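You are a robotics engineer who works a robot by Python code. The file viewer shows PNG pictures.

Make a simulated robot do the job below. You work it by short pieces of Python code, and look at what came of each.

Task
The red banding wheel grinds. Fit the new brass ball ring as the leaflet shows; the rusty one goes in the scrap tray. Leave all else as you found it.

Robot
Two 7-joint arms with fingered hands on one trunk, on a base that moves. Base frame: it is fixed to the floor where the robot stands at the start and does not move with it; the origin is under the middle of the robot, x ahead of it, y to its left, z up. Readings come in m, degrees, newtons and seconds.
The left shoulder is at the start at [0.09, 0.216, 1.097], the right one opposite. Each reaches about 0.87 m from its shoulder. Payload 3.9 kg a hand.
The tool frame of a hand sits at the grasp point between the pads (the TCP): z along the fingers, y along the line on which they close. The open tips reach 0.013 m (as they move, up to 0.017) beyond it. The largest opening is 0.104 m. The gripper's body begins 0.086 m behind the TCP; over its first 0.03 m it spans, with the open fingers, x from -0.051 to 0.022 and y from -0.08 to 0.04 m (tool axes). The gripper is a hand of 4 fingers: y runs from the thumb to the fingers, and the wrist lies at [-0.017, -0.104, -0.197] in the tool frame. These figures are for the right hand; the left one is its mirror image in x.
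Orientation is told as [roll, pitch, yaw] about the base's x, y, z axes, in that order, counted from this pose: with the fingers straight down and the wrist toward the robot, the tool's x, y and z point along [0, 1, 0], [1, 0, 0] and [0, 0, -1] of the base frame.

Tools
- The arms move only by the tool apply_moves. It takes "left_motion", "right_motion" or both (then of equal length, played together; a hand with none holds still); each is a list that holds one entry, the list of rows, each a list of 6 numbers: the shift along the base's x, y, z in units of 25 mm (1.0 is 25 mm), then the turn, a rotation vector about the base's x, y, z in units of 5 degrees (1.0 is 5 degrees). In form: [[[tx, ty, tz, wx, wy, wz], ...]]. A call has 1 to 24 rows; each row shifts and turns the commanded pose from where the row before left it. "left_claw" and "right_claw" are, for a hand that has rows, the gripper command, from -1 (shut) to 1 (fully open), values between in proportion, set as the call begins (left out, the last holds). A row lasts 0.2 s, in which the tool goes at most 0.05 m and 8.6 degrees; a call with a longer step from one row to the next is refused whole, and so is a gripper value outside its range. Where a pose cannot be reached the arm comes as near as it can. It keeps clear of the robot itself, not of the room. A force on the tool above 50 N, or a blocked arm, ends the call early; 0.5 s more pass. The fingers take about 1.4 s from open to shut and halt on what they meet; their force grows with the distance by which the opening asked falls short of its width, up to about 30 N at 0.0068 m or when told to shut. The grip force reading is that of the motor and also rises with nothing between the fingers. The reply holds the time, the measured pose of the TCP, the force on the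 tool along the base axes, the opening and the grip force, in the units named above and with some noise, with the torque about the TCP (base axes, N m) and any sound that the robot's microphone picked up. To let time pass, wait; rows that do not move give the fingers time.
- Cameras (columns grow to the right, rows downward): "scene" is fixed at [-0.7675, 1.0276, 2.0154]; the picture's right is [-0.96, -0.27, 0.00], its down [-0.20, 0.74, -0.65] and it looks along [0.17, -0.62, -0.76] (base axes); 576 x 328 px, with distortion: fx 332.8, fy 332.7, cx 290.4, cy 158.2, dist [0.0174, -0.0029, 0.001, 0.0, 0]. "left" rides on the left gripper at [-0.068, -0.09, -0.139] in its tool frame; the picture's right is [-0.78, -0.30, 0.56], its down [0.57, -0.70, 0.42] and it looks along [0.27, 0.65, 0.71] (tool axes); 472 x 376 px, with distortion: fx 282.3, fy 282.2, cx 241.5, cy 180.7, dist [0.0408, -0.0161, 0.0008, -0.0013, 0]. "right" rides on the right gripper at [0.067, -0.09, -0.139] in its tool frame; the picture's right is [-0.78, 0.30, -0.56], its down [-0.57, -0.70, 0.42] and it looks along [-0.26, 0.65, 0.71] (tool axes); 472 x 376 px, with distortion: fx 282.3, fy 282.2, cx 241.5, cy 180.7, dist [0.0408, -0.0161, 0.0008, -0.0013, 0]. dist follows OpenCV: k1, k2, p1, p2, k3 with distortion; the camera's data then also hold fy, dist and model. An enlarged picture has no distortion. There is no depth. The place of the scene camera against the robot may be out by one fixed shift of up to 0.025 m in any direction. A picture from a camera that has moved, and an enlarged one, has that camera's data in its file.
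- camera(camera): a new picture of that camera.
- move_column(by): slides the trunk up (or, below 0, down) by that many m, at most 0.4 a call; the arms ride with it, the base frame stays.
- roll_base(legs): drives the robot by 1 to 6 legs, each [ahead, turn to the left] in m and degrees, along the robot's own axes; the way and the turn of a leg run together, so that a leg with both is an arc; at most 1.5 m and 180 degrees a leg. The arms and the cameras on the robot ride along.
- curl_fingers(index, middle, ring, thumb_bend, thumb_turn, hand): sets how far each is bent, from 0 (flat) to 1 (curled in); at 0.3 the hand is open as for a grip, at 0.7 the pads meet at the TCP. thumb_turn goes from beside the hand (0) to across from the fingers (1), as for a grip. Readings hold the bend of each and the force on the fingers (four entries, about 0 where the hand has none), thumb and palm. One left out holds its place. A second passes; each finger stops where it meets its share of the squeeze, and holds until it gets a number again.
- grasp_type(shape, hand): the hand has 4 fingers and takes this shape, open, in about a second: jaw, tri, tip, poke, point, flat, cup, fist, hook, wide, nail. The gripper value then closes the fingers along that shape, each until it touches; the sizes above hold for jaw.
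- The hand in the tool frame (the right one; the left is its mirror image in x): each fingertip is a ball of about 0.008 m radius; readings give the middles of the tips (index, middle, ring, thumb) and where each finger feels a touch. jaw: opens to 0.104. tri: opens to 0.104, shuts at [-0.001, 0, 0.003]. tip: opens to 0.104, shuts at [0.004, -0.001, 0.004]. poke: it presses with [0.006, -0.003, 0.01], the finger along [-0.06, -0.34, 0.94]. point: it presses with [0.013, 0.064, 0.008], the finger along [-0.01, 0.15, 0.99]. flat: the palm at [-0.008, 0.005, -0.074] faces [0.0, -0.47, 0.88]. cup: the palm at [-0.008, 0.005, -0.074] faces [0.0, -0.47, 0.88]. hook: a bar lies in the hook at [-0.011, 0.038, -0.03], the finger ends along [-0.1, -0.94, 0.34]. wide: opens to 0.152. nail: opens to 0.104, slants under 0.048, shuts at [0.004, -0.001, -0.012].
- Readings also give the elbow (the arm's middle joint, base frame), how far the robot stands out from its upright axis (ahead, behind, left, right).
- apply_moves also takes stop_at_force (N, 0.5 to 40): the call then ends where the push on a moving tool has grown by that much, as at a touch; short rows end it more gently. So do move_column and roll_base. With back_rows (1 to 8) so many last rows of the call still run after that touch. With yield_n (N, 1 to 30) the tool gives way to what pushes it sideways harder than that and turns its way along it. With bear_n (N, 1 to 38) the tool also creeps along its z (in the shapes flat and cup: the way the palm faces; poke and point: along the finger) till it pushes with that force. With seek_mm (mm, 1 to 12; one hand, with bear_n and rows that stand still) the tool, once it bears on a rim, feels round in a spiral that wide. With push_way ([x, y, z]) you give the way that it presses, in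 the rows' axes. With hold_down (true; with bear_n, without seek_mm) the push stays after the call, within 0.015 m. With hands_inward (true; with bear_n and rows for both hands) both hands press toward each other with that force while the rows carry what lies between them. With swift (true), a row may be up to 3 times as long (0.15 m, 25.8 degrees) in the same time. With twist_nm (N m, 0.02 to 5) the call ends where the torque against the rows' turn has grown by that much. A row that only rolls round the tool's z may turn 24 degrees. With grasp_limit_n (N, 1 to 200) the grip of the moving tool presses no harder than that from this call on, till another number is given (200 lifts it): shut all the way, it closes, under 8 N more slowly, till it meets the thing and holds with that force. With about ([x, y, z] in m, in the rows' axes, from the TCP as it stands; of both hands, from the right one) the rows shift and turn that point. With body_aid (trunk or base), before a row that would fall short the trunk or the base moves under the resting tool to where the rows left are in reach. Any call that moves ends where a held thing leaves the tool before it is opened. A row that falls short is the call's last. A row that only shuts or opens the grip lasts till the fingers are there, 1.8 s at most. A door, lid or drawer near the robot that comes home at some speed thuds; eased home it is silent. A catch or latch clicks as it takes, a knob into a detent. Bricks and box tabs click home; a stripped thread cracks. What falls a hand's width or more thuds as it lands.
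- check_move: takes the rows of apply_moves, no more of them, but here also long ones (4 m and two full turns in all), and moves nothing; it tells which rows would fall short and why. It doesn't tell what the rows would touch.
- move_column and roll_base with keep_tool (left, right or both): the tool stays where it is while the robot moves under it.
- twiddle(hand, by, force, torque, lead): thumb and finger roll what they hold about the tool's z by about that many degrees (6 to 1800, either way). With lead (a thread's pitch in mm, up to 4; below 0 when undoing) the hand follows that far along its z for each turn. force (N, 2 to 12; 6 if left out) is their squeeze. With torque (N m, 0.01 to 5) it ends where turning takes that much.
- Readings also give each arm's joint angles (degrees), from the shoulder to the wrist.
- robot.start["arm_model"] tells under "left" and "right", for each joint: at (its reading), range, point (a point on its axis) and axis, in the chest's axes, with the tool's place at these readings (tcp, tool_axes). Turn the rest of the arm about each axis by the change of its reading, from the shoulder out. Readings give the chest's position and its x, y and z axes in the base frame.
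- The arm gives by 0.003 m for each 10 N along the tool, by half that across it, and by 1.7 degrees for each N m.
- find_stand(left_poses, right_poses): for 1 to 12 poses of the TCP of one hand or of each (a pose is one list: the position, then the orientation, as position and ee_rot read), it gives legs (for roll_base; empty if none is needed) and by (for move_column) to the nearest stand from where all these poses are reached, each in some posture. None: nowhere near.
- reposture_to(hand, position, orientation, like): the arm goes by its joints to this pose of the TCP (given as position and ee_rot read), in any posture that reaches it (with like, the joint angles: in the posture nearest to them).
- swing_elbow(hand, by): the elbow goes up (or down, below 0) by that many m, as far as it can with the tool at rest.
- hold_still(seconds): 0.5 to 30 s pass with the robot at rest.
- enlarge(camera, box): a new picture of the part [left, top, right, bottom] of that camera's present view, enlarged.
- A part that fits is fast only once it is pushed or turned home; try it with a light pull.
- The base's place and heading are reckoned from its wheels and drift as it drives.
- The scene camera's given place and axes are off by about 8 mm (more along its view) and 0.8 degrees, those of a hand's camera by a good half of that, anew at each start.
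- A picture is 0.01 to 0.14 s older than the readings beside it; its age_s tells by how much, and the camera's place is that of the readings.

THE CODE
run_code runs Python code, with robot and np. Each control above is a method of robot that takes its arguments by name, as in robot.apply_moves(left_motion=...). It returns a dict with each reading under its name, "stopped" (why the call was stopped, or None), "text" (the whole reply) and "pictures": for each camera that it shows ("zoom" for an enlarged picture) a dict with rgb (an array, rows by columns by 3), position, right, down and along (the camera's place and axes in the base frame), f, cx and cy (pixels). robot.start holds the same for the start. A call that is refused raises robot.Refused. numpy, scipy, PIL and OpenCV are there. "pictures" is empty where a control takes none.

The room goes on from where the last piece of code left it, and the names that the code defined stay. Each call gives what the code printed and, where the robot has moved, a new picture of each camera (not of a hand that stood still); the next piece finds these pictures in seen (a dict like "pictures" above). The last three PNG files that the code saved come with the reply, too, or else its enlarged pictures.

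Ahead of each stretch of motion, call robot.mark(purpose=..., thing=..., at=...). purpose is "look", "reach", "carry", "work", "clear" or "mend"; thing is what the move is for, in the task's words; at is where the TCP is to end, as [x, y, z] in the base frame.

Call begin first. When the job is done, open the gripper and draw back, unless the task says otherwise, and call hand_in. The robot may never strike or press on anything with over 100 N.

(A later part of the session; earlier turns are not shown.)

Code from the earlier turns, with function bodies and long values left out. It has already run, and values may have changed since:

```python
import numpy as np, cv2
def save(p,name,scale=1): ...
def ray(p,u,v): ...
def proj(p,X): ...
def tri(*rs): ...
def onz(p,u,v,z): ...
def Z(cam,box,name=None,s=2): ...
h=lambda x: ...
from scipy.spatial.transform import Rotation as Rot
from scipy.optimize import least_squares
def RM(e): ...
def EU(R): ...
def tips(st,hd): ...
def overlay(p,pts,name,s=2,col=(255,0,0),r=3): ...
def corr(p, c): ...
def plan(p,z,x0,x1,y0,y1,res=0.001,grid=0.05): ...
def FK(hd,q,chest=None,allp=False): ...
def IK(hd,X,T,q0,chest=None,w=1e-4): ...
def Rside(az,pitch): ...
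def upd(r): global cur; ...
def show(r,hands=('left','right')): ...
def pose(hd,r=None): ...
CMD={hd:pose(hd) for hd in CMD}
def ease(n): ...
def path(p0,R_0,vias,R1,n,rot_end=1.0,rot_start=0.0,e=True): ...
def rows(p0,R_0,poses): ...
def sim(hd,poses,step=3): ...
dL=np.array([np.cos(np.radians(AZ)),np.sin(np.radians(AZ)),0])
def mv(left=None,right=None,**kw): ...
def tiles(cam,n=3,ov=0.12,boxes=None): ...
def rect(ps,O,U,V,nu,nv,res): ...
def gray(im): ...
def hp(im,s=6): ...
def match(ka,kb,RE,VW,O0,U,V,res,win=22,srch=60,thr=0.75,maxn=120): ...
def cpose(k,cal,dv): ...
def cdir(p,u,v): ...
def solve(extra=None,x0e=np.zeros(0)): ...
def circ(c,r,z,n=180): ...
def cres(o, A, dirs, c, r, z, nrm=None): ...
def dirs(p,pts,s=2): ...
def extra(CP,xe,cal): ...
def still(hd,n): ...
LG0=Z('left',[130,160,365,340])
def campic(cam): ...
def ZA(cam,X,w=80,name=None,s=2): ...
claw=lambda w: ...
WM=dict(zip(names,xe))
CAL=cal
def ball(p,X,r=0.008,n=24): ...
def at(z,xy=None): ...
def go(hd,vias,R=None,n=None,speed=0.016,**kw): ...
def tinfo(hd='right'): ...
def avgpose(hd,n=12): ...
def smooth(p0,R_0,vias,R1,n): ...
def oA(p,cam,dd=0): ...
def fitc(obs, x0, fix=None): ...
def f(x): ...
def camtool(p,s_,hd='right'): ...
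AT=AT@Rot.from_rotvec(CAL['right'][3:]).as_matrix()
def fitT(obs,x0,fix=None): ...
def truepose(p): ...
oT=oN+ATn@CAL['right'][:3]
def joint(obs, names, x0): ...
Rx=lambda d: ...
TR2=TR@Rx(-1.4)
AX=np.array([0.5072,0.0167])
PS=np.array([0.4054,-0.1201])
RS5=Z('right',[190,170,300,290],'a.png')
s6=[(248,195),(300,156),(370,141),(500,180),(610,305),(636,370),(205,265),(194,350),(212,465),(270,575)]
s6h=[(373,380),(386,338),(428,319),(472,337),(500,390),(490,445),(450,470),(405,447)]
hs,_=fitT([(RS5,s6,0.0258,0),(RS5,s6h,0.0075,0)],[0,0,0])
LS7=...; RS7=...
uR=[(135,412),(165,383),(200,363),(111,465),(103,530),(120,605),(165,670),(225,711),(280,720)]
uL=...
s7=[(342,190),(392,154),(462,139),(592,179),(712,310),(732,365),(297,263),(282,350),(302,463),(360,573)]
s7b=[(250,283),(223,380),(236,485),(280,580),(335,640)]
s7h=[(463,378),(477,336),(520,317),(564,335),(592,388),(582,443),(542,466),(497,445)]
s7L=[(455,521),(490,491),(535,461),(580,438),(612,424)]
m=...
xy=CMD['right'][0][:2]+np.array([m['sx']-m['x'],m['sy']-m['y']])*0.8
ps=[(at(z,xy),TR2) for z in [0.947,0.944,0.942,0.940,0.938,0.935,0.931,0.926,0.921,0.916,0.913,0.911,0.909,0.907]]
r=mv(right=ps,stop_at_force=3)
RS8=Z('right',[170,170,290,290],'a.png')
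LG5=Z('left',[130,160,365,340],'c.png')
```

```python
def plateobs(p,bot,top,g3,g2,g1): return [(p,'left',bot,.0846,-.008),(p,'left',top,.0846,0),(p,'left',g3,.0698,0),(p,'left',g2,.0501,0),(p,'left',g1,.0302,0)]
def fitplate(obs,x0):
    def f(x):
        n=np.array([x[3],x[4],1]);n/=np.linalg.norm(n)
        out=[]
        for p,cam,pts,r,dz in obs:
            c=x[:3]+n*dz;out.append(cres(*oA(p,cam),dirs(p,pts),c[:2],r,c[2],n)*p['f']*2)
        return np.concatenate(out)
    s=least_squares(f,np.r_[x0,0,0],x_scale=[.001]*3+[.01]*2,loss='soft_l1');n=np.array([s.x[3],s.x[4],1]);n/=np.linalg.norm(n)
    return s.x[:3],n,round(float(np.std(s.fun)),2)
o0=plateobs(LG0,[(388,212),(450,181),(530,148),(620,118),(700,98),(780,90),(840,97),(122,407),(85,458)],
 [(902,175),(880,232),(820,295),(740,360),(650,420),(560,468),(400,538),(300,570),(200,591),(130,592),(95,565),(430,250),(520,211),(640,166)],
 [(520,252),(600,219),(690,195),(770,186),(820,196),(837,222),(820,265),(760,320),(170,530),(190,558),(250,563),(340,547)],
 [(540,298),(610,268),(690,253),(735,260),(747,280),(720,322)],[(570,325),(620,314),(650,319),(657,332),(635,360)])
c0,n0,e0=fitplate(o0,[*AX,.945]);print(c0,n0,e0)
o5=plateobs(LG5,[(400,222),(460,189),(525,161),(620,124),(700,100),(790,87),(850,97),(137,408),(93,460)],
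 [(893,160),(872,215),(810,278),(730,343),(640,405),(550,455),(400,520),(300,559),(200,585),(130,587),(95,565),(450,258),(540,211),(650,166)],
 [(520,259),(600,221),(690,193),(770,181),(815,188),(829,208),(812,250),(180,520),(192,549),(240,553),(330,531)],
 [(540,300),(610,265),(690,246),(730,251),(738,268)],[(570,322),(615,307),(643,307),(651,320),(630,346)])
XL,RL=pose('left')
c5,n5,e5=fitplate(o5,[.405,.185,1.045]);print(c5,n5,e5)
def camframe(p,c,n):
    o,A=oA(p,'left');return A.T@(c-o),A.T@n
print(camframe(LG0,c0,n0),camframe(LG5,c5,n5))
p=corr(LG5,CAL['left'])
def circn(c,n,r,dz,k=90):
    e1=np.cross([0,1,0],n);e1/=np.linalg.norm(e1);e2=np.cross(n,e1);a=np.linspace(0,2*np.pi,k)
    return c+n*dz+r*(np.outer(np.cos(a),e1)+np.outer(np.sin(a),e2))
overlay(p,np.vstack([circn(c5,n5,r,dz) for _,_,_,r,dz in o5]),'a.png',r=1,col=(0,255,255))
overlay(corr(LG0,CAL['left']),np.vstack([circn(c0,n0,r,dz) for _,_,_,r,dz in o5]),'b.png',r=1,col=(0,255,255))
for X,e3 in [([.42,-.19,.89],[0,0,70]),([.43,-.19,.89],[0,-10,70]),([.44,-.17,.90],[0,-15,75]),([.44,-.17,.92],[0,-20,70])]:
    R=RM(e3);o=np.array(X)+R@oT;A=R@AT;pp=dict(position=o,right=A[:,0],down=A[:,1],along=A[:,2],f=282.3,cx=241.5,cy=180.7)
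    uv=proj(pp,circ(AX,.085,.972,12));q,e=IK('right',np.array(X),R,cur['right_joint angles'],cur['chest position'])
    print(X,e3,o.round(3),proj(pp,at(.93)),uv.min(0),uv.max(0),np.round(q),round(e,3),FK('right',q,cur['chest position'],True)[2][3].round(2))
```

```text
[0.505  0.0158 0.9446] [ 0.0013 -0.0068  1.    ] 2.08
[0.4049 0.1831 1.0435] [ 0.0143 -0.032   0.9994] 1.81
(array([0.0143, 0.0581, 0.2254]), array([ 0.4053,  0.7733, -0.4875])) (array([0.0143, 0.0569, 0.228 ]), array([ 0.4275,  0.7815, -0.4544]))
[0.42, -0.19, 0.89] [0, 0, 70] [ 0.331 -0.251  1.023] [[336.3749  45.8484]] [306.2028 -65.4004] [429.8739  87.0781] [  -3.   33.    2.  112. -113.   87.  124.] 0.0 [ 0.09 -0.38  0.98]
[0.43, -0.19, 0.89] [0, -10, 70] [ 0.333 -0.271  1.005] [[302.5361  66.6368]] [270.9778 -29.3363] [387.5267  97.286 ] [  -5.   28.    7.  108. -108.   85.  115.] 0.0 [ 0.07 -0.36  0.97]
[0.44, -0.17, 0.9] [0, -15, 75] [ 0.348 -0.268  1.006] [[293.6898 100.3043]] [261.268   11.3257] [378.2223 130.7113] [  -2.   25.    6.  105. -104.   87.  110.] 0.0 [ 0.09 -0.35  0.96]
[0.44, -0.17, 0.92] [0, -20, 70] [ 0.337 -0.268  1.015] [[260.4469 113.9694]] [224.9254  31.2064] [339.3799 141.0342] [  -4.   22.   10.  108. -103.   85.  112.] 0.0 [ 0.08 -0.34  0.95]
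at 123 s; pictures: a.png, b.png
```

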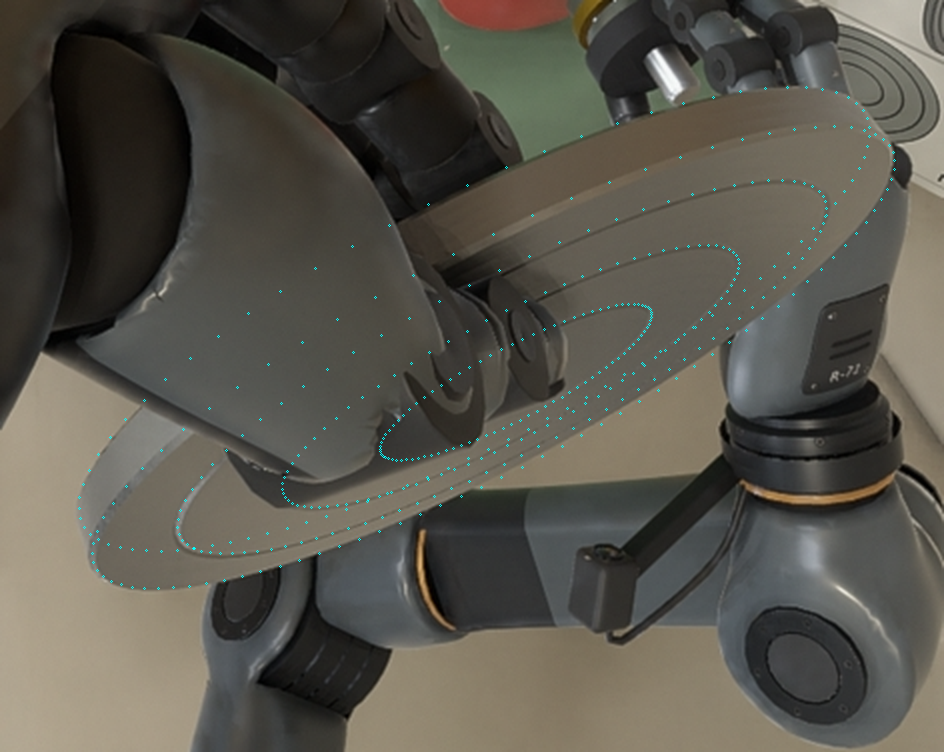

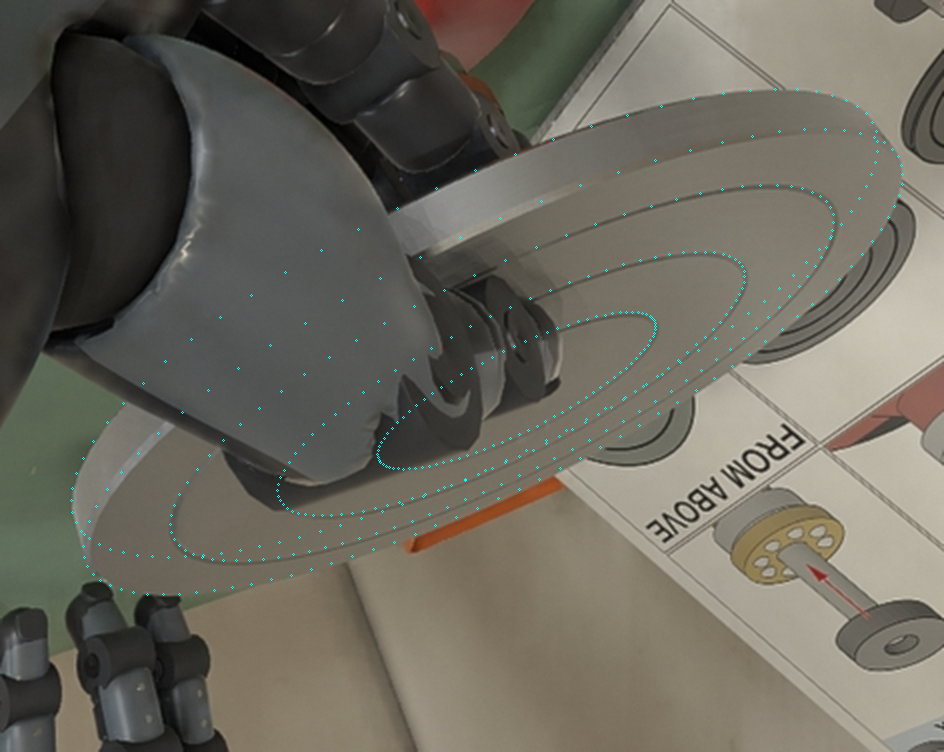

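```python
def align(a,b):
    v=np.cross(a,b);return Rot.from_rotvec(v/np.linalg.norm(v)*np.arcsin(np.linalg.norm(v))).as_matrix()
Rz30=Rot.from_euler('z',30,degrees=True).as_matrix()
nt=np.array([0.0005,-0.003,1]);nt/=np.linalg.norm(nt)
Q=align(Rz30@n5,nt)@Rz30
ct=np.array([0.506,0.0162,0.9735])
hovL=ct+Q@(CMD['left'][0]-c5);TL2=Q@CMD['left'][1];print(hovL,EU(TL2))
robot.mark(purpose='clear',thing='black spacer',at=[0.43,-0.19,0.892])
CMD['right']=(CMD['right'][0],TR2)
r=mv(right=still('right',3),right_claw=claw(0.068))
pr=path(*CMD['right'],[at(0.945),[0.485,-0.04,0.958],[0.43,-0.19,0.892]],RM([0,-10,70]),16,rot_start=0.3)
r=mv(right=pr)
robot.mark(purpose='carry',thing='plate of the red banding wheel',at=list(hovL-[0,0,0.03]))
pl=smooth(*CMD['left'],[[0.45,0.135,1.015],hovL+[-0.004,0.012,0.014],hovL],TL2,21);pl+=[pl[-1]]*2
print(robot.check_move(left_motion=rows(*CMD['left'],pl))['text'])
r=mv(left=pl);tinfo('left')
RP0=ZA('right',[*AX,0.935],90,'a.png');RP1=Z('right',[240,0,420,143],'b.png');LG6=Z('left',[130,160,365,340],'c.png')
```

```text
[0.4829 0.0627 0.9685] [-178.9317   76.1238  -38.963 ]
t 124.6 stopped None
right pos [0.508, 0.0161, 0.9082] rot [0.1, -1.3, 60.2] F [-0.2, -0.4, -0.3] T [-0.03, 0.0, 0.04] w 0.068 ff 0.1 [0.0, 0.0, 0.0, 0.1, 0.0, 0.0] q [23.8, 17.9, -20.4, 98.9, -135.1, 78.5, 153.2] elb [0.2213, -0.291, 0.978]
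["right joints allow a turn about the tool's z of: [20.0, -350.0]"]
t 128.2 stopped None
right pos [0.4286, -0.1904, 0.8919] rot [0.2, -10.3, 69.9] F [-0.1, -0.1, 0.5] T [0.01, -0.03, 0.0] w 0.0681 ff 0.0 [0.0, 0.0, 0.0, 0.0, 0.0, 0.0] q [-5.2, 32.5, 4.4, 108.0, -103.8, 81.3, 116.3] elb [0.0725, -0.3836, 0.9774]
["right joints allow a turn about the tool's z of: [70.0, -310.0]"]
every row is in reach
left fingertips at the last pose, as now bent (base frame): [[0.492, 0.065, 0.96], [0.48, 0.05, 0.958], [0.465, 0.039, 0.959], [0.482, 0.063, 0.978]]
t 132.9 stopped None
left pos [0.4809, 0.0634, 0.9676] rot [-179.7, 76.3, -39.3] F [-0.1, 0.2, -6.0] T [0.3, 0.12, -0.01] w 0.005 ff 30.0 [18.8, 8.3, 5.4, 0.0, 26.5, 0.0] q [-7.3, 48.4, -22.4, 126.3, -137.4, 27.3, -2.9] elb [0.0643, 0.4289, 1.0187]
["left joints allow a turn about the tool's z of: [20.0, -10.0]"]
[0.27, -0.21, -5.61] [[-0.0086, 0.0115, 0.0039], [0.0111, 0.0122, 0.0038], [0.0304, 0.011, 0.0002], [-0.0005, -0.0091, 0.0015]] [[-0.008, 0.0069, 0.0047], [0.0109, 0.0068, 0.0049], [0.0298, 0.006, 0.0013], [0.0, -0.0037, 0.0014]]
at 133 s; pictures: scene, right, left, a.png, b.png, c.png
```

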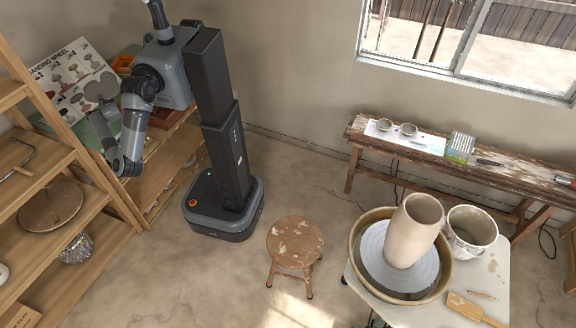

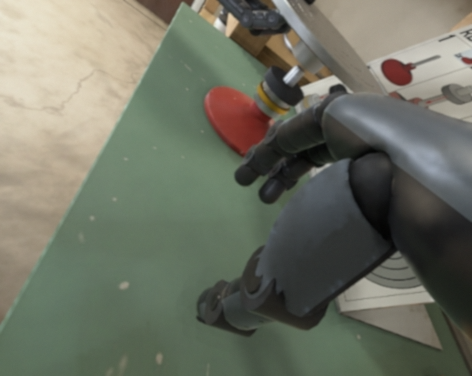

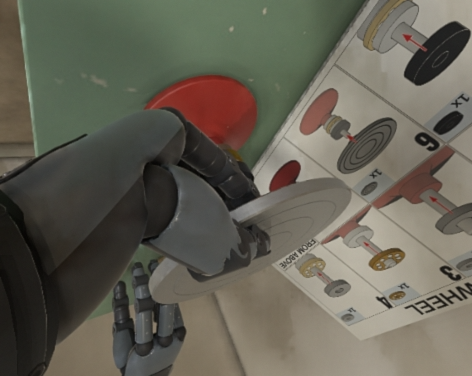

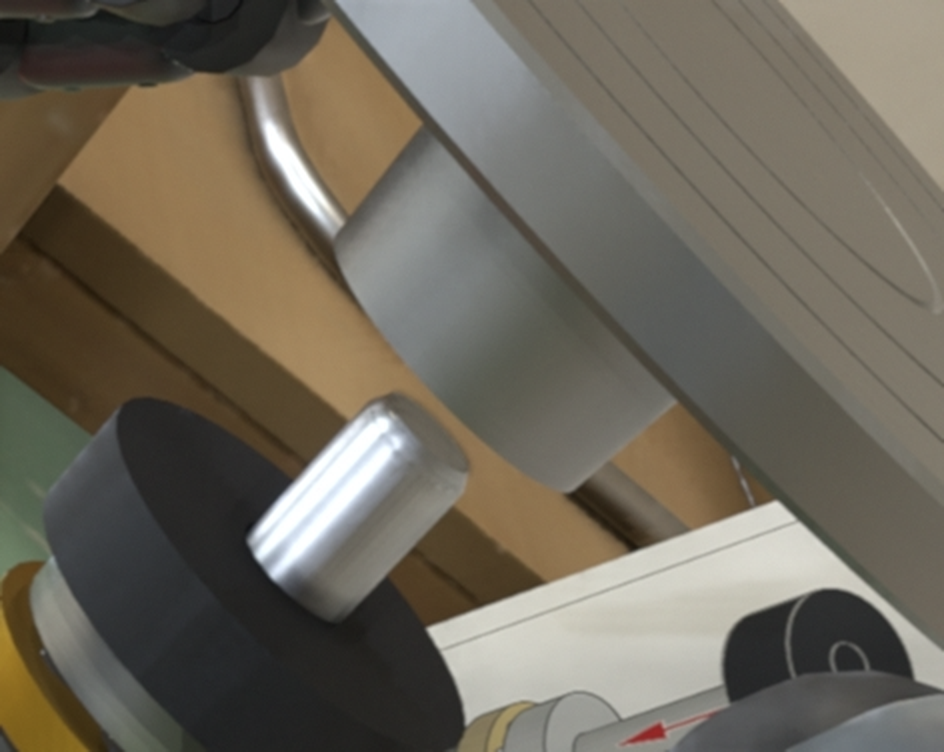

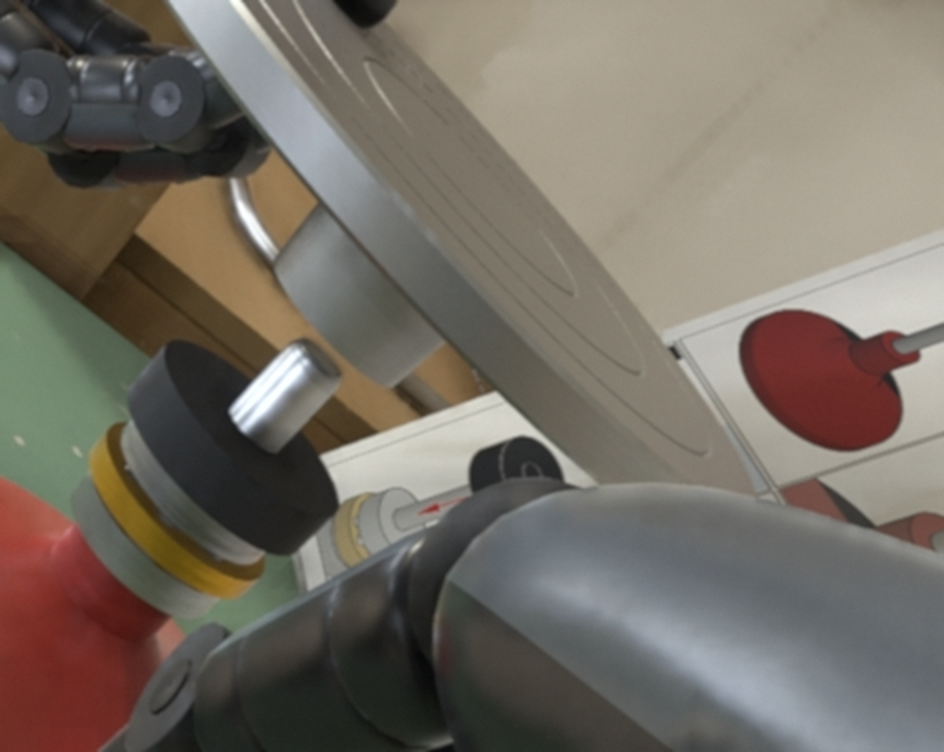

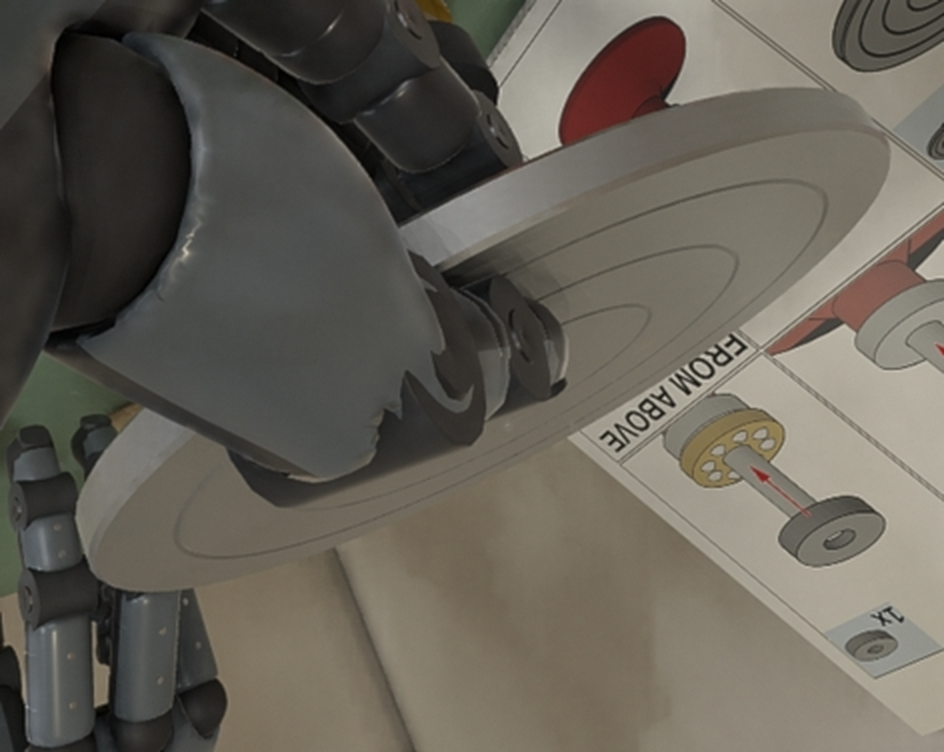

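```python
LB=Z('left',[140,65,270,168],'a.png');LB0=[t for t in TL2][3];LB0b=TL2[4]
print([ (round(t['cx']),round(t['cy'])) for t in TL2])
save(TL2[3],'b.png',2);LG7=Z('left',[215,160,365,280],'c.png')
```

```text
Traceback (most recent call last):
  File "code62", line 2, in <module>
    LB=Z('left',[140,65,270,168],'a.png');LB0=[t for t in TL2][3];LB0b=TL2[4]
                                              ~~~~~~~~~~~~~~~~^^^
IndexError: list index out of range
at 133 s; pictures: a.png
```

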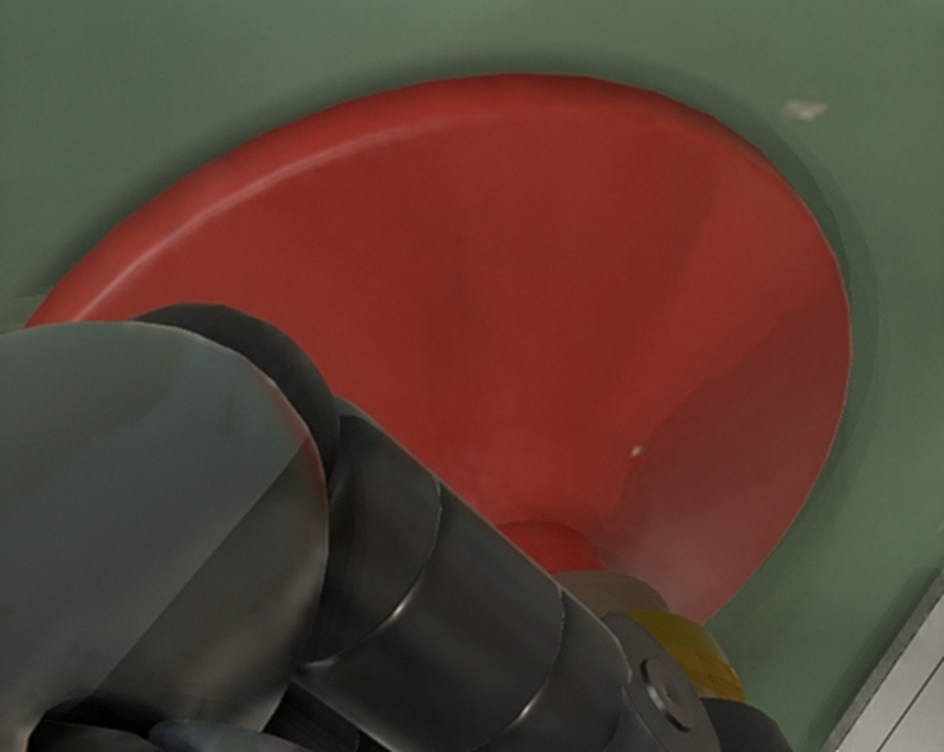

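```python
print(proj(corr(LB,CAL['left']),[[0.5282,0.0343,0.849],[0.5513,0.0739,0.8294]])*2+.5,'seen (636,451),(803,110)')
o6=plateobs(LG6,[(400,223),(460,190),(525,162),(620,124),(700,100),(790,87),(850,97),(140,407),(94,461)],
 [(890,158),(869,213),(808,277),(728,342),(640,404),(550,455),(400,521),(300,561),(200,588),(130,590),(96,568),(450,259),(540,211),(650,166)],
 [(520,259),(600,221),(690,193),(770,180),(813,187),(827,207),(810,249),(178,523),(191,552),(240,557),(330,534)],
 [(540,300),(610,265),(690,246),(728,250),(737,267)],[(570,322),(615,307),(642,307),(650,319),(630,345)])
print('left alone',fitplate(o6,[*AX,.973]))
rimb=[(168,0),(215,72),(270,142),(322,203),(385,277),(445,340),(500,392),(560,446),(595,482)]
rimt=[(395,25),(450,85),(520,165),(590,247),(662,335),(715,415),(750,480)]
hub=[(334,250),(350,290),(385,342),(430,392),(480,440),(530,476),(562,491)]
spt=[(117,425),(128,400),(165,402),(220,427),(285,472),(395,580),(435,635),(460,700),(128,485),(170,560),(235,640)]
spb=[(44,515),(62,575),(110,650),(170,715)]
tip=[(390,398),(420,405),(452,436),(467,468),(447,470),(415,445),(393,415)]
def jf(x):
    c=x[:3];n=np.array([x[3],x[4],1]);n/=np.linalg.norm(n);s=x[5:7];out=[]
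    dR=Rot.from_rotvec([x[7],x[8],0]).as_matrix();dL_=Rot.from_rotvec([x[9],x[10],0]).as_matrix()
    def R_(p,pts,cc,r,nn=None):
        o,A=oA(p,'right');return cres(o,A@dR,dirs(p,pts),cc[:2],r,cc[2],nn)*p['f']*2
    for p,cam,pts,r,dz in o6:
        o,A=oA(p,'left');cc=c+n*dz;out.append(cres(o,A@dL_,dirs(p,pts),cc[:2],r,cc[2],n)*p['f']*2)
    out+=[R_(RP1,rimb,c-n*.008,.0846,n),R_(RP1,rimt,c,.0846,n),R_(RP0,hub,c-n*x[12],x[11],n),R_(RP0,spt,at(.9098,s),.0258),R_(RP0,spb,at(.8977,s),.0258),R_(RP0,tip,at(.9298,s),.0058)]
    o,A=oA(LB,'left');A=A@dL_
    for X,uv in(([0.5282,0.0343,0.849],(636,451)),([0.5513,0.0739,0.8294],(803,110))):
        D=(np.array(X)-o)@A;out.append((D[:2]/D[2]*LB['f']+[LB['cx'],LB['cy']])*2+.5-uv)
    out.append((s-AX)/0.0002);out.append(x[7:11]/0.002);out.append([(x[12]-.035)/.0003])
    return np.concatenate(out)
s=least_squares(jf,[*AX,.973,0,0,*AX,0,0,0,0,.02,.035],x_scale=.001,loss='soft_l1');x=s.x;print(x,np.std(s.fun))
n=np.array([x[3],x[4],1]);hubc=x[:3]-n*x[12];print('hub mouth',hubc,'offset',hubc[:2]-x[5:7],'tilt',np.degrees(n[:2]))
p=corr(RP0,CAL['right']+np.r_[0,0,0,x[7],x[8],0])
overlay(p,np.vstack([circn(x[:3],n,x[11],-x[12]),circn(x[:3],n,.0846,-.008,300),circ(x[5:7],.0258,.9098),circ(x[5:7],.0058,.9298,30)]),'a.png',r=1,col=(0,255,255))
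```

```text
[[631.315  447.5594]
 [801.4532 108.7187]] seen (636,451),(803,110)
left alone (array([0.5057, 0.017 , 0.9732]), array([ 0.0103, -0.0016,  0.9999]), 1.8)
[ 0.5052  0.0176  0.9724  0.012  -0.0104  0.5072  0.0166  0.003   0.0037
  0.0025 -0.0021  0.0178  0.0358] 2.8342114879081293
hub mouth [0.5048 0.018  0.9367] offset [-0.0024  0.0014] tilt [ 0.689  -0.5941]
at 133 s; pictures: a.png
```

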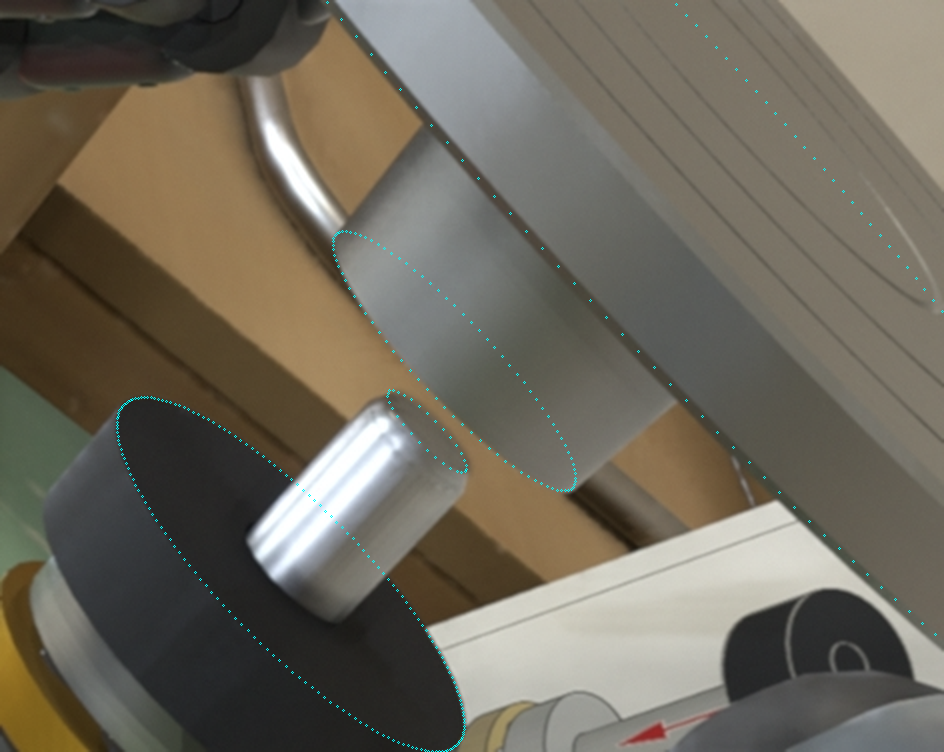

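```python
nn=n/np.linalg.norm(n);Q=align(nn,np.array([0,0,1.]))
Xc,Rc=CMD['left']
newX=at(0.9325)+Q@(Xc-hubc);newR=Q@Rc;print(newX,EU(newR))
r=go('left',[newX],R=newR,n=4,hold=2,stop_at_force=4);tinfo('left')
RP2=ZA('right',[*AX,0.935],90,'a.png');RP3=Z('right',[240,0,420,143]);LG8=Z('left',[130,160,365,340],'b.png');LB2=Z('left',[140,65,270,168],'c.png')
```

```text
[0.4849 0.0618 0.9636] [-179.0442   75.2146  -39.072 ]
t 134.3 stopped None
left pos [0.4828, 0.0615, 0.9639] rot [-179.5, 75.0, -39.1] F [0.0, -0.5, -6.3] T [0.27, 0.1, 0.04] w 0.005 ff 29.9 [18.9, 8.5, 5.3, 0.1, 26.8, 0.0] q [-7.2, 48.2, -23.4, 125.0, -137.4, 24.8, -3.7] elb [0.0653, 0.4321, 1.0179]
["left joints allow a turn about the tool's z of: [20.0, -10.0]"]
[0.24, -0.22, -5.87] [[-0.0086, 0.0115, 0.0039], [0.0102, 0.0117, 0.0044], [0.0304, 0.011, 0.0002], [-0.0005, -0.0091, 0.0015]] [[-0.0075, 0.0069, 0.0044], [0.0108, 0.007, 0.0052], [0.0302, 0.0054, 0.0006], [0.0, -0.0042, 0.0021]]
at 134 s; pictures: scene, left, a.png, b.png, c.png
```

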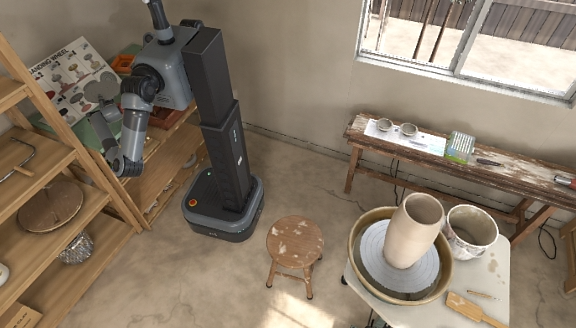

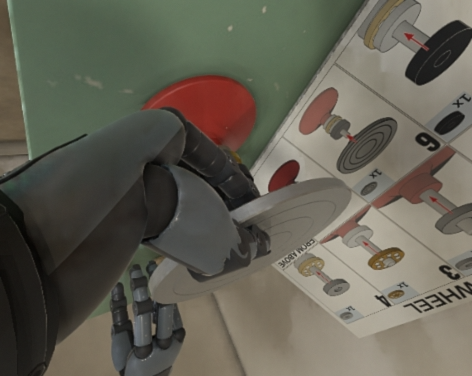

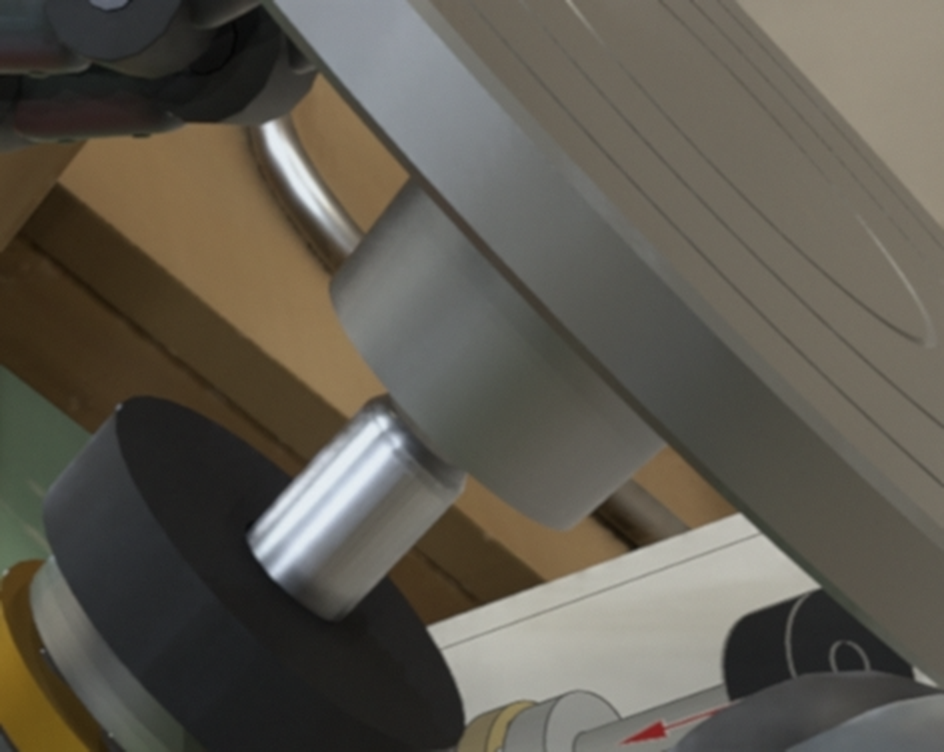

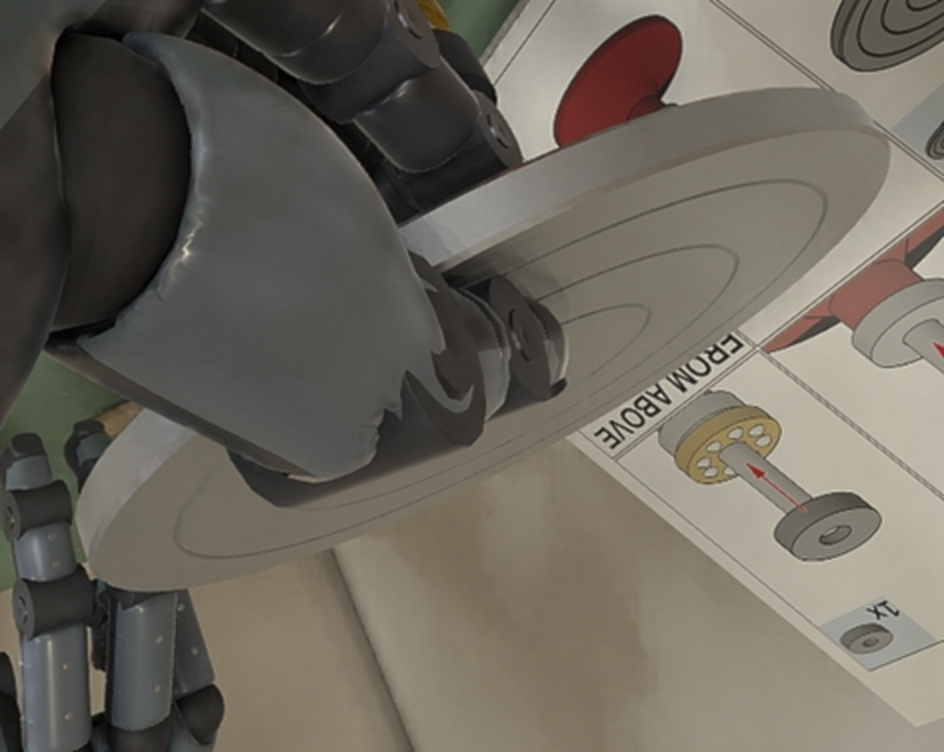

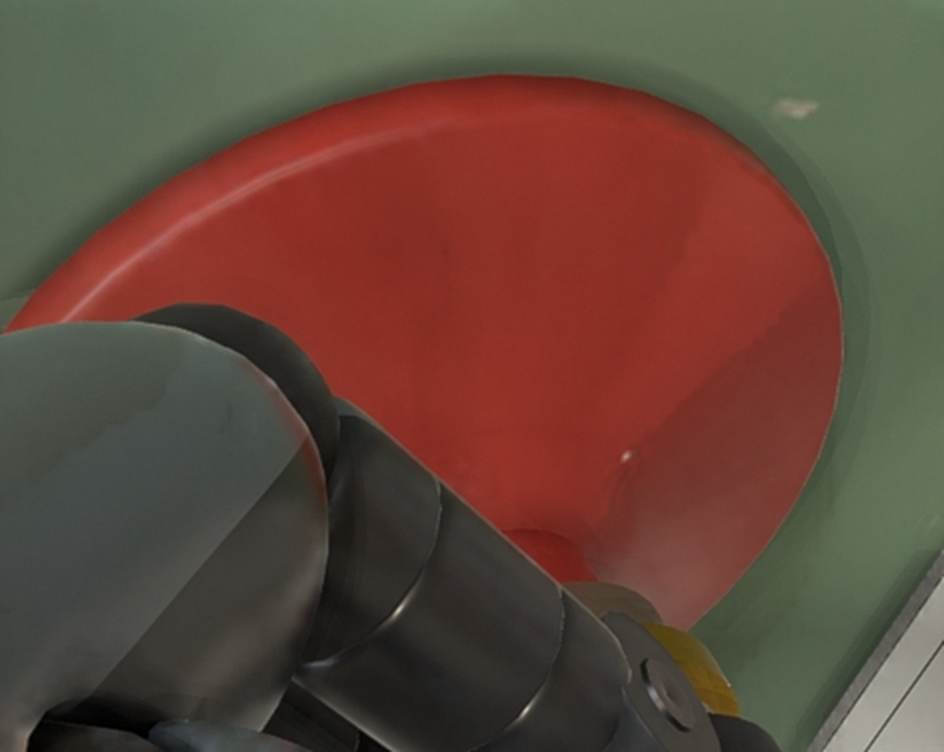

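```python
o8=[(LG8,)+o[1:] for o in o6]
hub2=[(330,290),(346,330),(380,382),(480,480),(525,512),(558,530)]
rimb2=[(265,10),(330,85),(410,173),(500,273),(600,377),(668,445),(745,517),(830,597),(940,688)]
def jf2(x):
    c=x[:3];n=np.array([x[3],x[4],1]);n/=np.linalg.norm(n);s=x[5:7];out=[]
    dR=Rot.from_rotvec([x[7],x[8],0]).as_matrix();dL_=Rot.from_rotvec([x[9],x[10],0]).as_matrix()
    def R_(p,pts,cc,r,nn=None):
        o,A=oA(p,'right');return cres(o,A@dR,dirs(p,pts),cc[:2],r,cc[2],nn)*p['f']*2
    for p,cam,pts,r,dz in o8:
        o,A=oA(p,'left');cc=c+n*dz;out.append(cres(o,A@dL_,dirs(p,pts),cc[:2],r,cc[2],n)*p['f']*2)
    out+=[R_(RP2,rimb2,c-n*.008,.0846,n)/2,R_(RP2,hub2,c-n*x[12],x[11],n),R_(RP2,[(u,v-1) for u,v in spt],at(.9098,s),.0258),R_(RP2,[(u,v-1) for u,v in spb],at(.8977,s),.0258)]
    o,A=oA(LB2,'left');A=A@dL_
    for X,uv in(([0.5282,0.0343,0.849],(627,457)),([0.5513,0.0739,0.8294],(794,108))):
        D=(np.array(X)-o)@A;out.append((D[:2]/D[2]*LB2['f']+[LB2['cx'],LB2['cy']])*2+.5-uv)
    out.append((s-AX)/0.0002);out.append(x[7:11]/0.002);out.append([(x[12]-.035)/.0003])
    return np.concatenate(out)
s=least_squares(jf2,[*AX,.968,0,0,*AX,0,0,0,0,.018,.035],x_scale=.001,loss='soft_l1');x=s.x;print(x,np.std(s.fun))
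n=np.array([x[3],x[4],1]);hubc=x[:3]-n*x[12];print('hub mouth',hubc,'offset',hubc[:2]-x[5:7],'tilt',np.degrees(n[:2]))
```

```text
[ 0.5073  0.0163  0.9686 -0.003   0.0076  0.5074  0.0167  0.0026  0.0039
 -0.002  -0.0068  0.018   0.0347] 2.8296935765123017
hub mouth [0.5074 0.016  0.9339] offset [-0.     -0.0007] tilt [-0.1732  0.437 ]
at 134 s; pictures: none, as the robot has not moved
```

```python
Xc,Rc=CMD['left']
ps=[(Xc+[0,0.0005,-dz],Rc) for dz in [0.002,0.004,0.006,0.008,0.010,0.013,0.016,0.019,0.021,0.023,0.025,0.0265]]
robot.mark(purpose='carry',thing='plate of the red banding wheel',at=list(Xc+[0,0.0005,-0.024]))
r=mv(left=ps,stop_at_force=4.5);tinfo('left')
RP4=ZA('right',[*AX,0.92],90,'a.png');RP5=Z('right',[200,0,420,175],'b.png')
```

```text
t 137.0 stopped None
left pos [0.485, 0.0616, 0.9393] rot [-179.5, 74.8, -39.3] F [-1.2, -0.3, -2.2] T [0.2, 0.1, -0.01] w 0.005 ff 29.9 [17.4, 6.9, 4.6, 0.0, 26.9, 0.0] q [-6.9, 48.2, -26.5, 121.1, -137.2, 20.2, -5.5] elb [0.0621, 0.4301, 1.0145]
["left joints allow a turn about the tool's z of: [20.0, -10.0]"]
None [[-0.0086, 0.0115, 0.0039], [0.0105, 0.0106, 0.0026], [0.0306, 0.0097, 0.0004], [-0.0005, -0.0091, 0.0015]] [[-0.0075, 0.006, 0.0055], [0.0117, 0.0056, 0.0046], [0.0305, 0.0046, 0.0014], [0.0008, -0.0049, 0.0002]]
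at 137 s; pictures: scene, left, a.png, b.png
```

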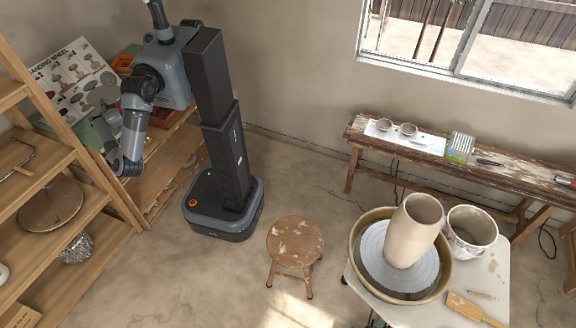

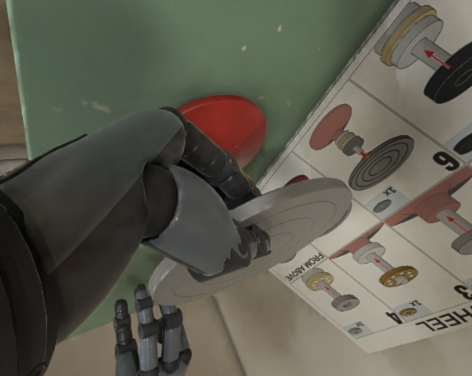

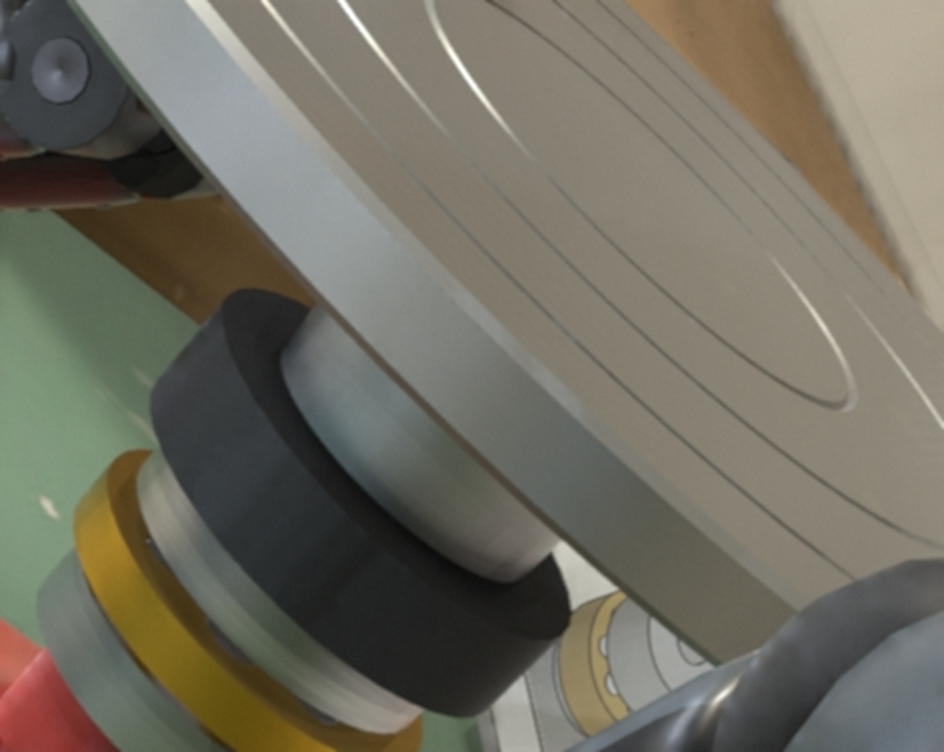

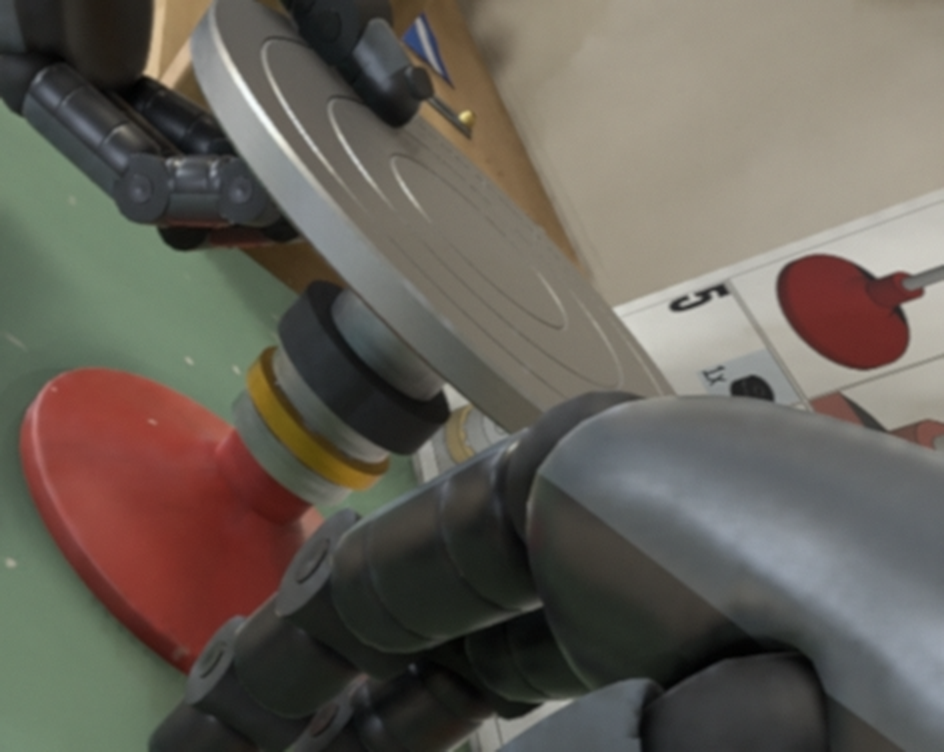

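```python
Xc,Rc=CMD['left']
robot.mark(purpose='clear',thing='plate of the red banding wheel',at=list(Xc-dL*0.13+[0,0,0.02]))
r=mv(left=[(Xc+[0,0,0.002],Rc)]*3,left_claw=-0.4);tinfo('left')
r=go('left',[Xc-dL*0.07+[0,0,0.002],Xc-dL*0.11+[0,0,0.006]],n=10,stop_at_force=5);tinfo('left')
RP6=ZA('right',[*AX,0.92],90,'a.png');LF=ZA('left',[*AX,0.90],170,'b.png')
```

```text
t 138.4 stopped None
left pos [0.4849, 0.0621, 0.9391] rot [-178.5, 75.1, -38.1] F [-0.3, 0.1, -0.2] T [0.0, -0.03, 0.01] w 0.031 ff 0.1 [0.0, 0.0, 0.1, 0.0, 0.0, 0.0] q [-7.0, 48.0, -26.1, 121.4, -137.5, 21.0, -5.5] elb [0.0619, 0.4278, 1.0166]
["left joints allow a turn about the tool's z of: [20.0, -10.0]"]
[0.08, 0.0, -0.56] [[-0.0085, 0.0233, 0.0034], [0.0108, 0.0231, 0.0039], [0.0315, 0.0236, 0.0004], [0.0001, -0.0234, 0.0022]] None
t 143.2 stopped None
left pos [0.3992, 0.134, 0.943] rot [-178.5, 75.2, -38.1] F [0.0, 0.1, 0.6] T [-0.02, 0.03, 0.01] w 0.031 ff 0.2 [0.1, 0.0, 0.0, 0.0, 0.0, 0.0] q [-27.4, 70.4, -17.7, 131.7, -132.1, 3.2, -2.3] elb [0.0029, 0.4879, 1.1209]
["left joints allow a turn about the tool's z of: [190.0, -180.0]"]
None [[-0.0085, 0.0233, 0.0034], [0.0108, 0.0231, 0.0039], [0.0316, 0.0227, 0.0001], [0.0001, -0.0234, 0.0022]] None
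at 143 s; pictures: scene, left, a.png, b.png
```

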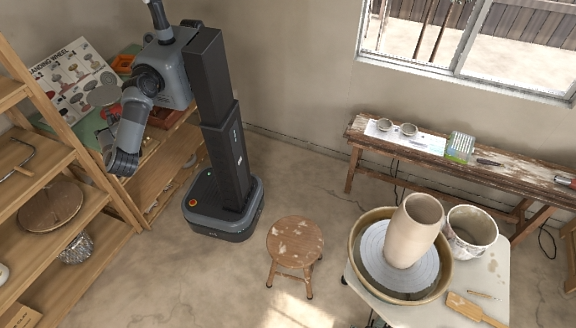

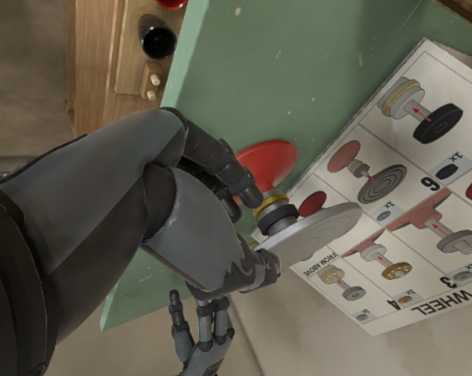

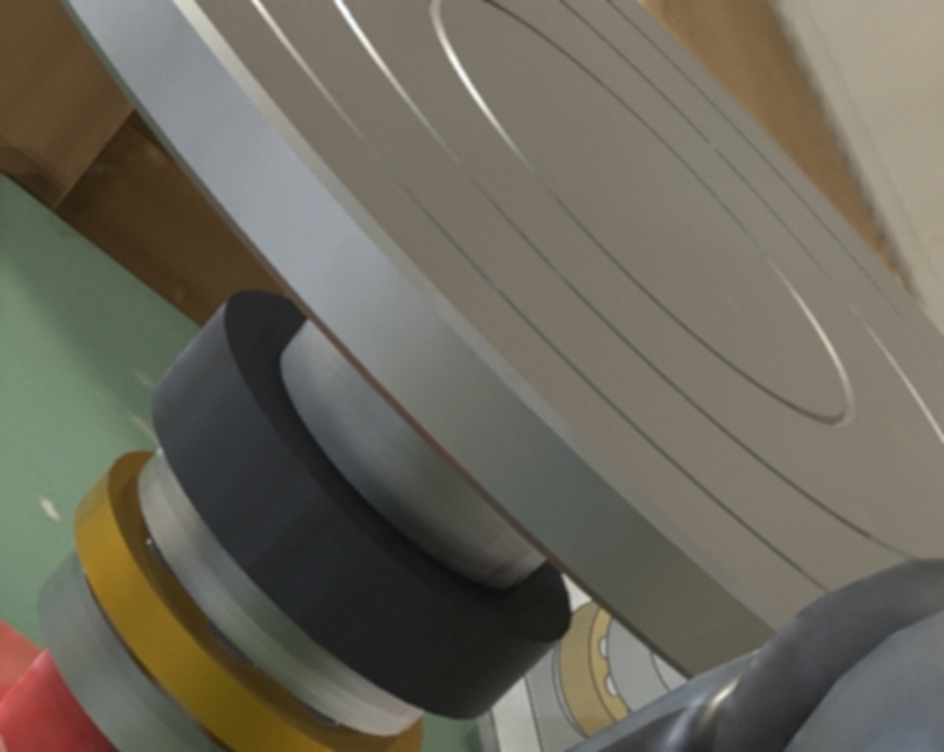

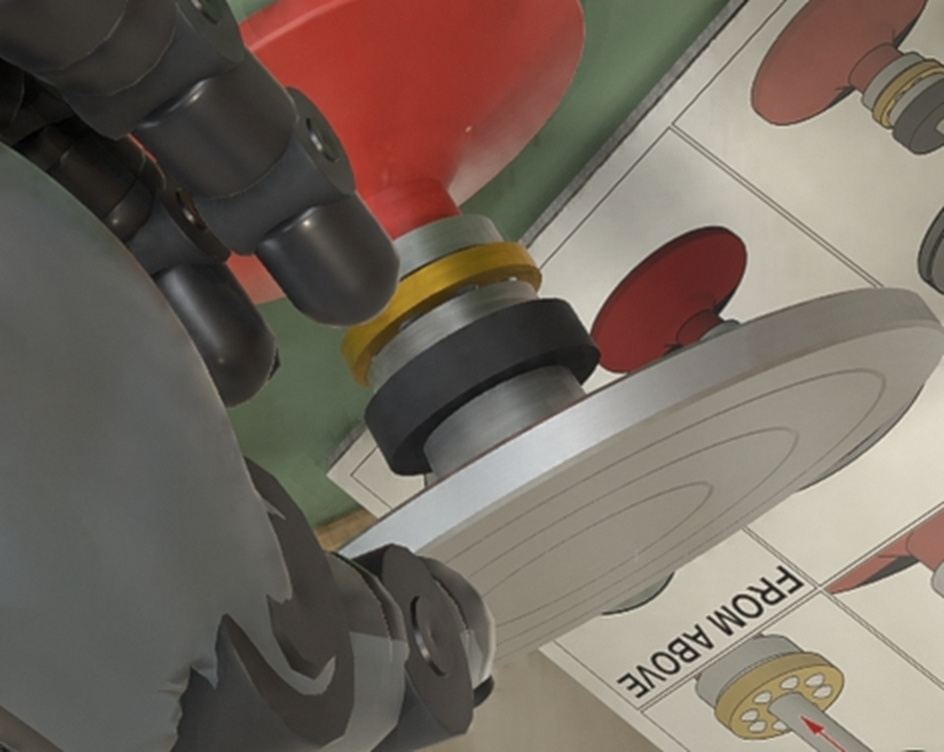

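```python
pts=np.vstack([circ(AX,WM[a],WM[b],160) for a,b in [('rp','zt'),('rp','zb'),('g1','zt'),('rs','zs0'),('rs','zs1'),('rr','zr0'),('rw','zw0')]])
overlay(corr(RP6,CAL['right']+np.r_[0,0,0,x[7],x[8],0]),pts,'a.png',r=1,col=(0,255,255))
eL=CMD['left'][0]+np.array([-0.015,0.02,0.04]);eR=np.array([0.40,-0.27,0.99])
robot.mark(purpose='clear',thing='red banding wheel',at=list(eR))
pl=path(*CMD['left'],[eL],CMD['left'][1],9);pr=path(*CMD['right'],[eR],CMD['right'][1],9)
print(robot.check_move(left_motion=rows(*CMD['left'],pl),right_motion=rows(*CMD['right'],pr))['text'])
r=mv(left=pl,right=pr,left_claw=1,right_claw=1)
Z('scene',[20,30,170,140],'b.png');ZA('right',[*AX,0.90],150,'c.png')
```

```text
every row is in reach
left fingertips at the last pose, as now bent (base frame): [[0.398, 0.154, 0.963], [0.386, 0.139, 0.962], [0.369, 0.125, 0.961], [0.382, 0.155, 1.008]]
right fingertips at the last pose, as now bent (base frame): [[0.404, -0.227, 0.993], [0.424, -0.235, 0.993], [0.423, -0.296, 1.042], [0.386, -0.309, 0.98]]
t 146.0 stopped None
left pos [0.385, 0.1528, 0.9832] rot [-178.5, 75.1, -38.1] F [-0.2, 0.1, -0.8] T [0.0, 0.04, 0.0] w 0.1031 ff 0.0 [0.0, 0.1, 0.0, 0.0, 0.0, 0.0] q [-39.8, 79.7, -3.7, 137.5, -125.6, -0.8, -0.6] elb [-0.0074, 0.5004, 1.1823]
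right pos [0.4002, -0.2691, 0.9886] rot [0.3, -10.2, 69.9] F [-0.3, 1.0, -0.4] T [0.01, 0.0, 0.0] w 0.0945 ff 0.1 [0.1, 0.1, 0.1, 0.0, 0.0, 0.0] q [-6.4, 41.0, 20.2, 112.5, -90.7, 93.5, 120.0] elb [0.0701, -0.4212, 1.0064]
["left joints allow a turn about the tool's z of: [190.0, -180.0]", "right joints allow a turn about the tool's z of: [70.0, -290.0]"]
at 147 s; pictures: scene, right, left, a.png, b.png, c.png
```

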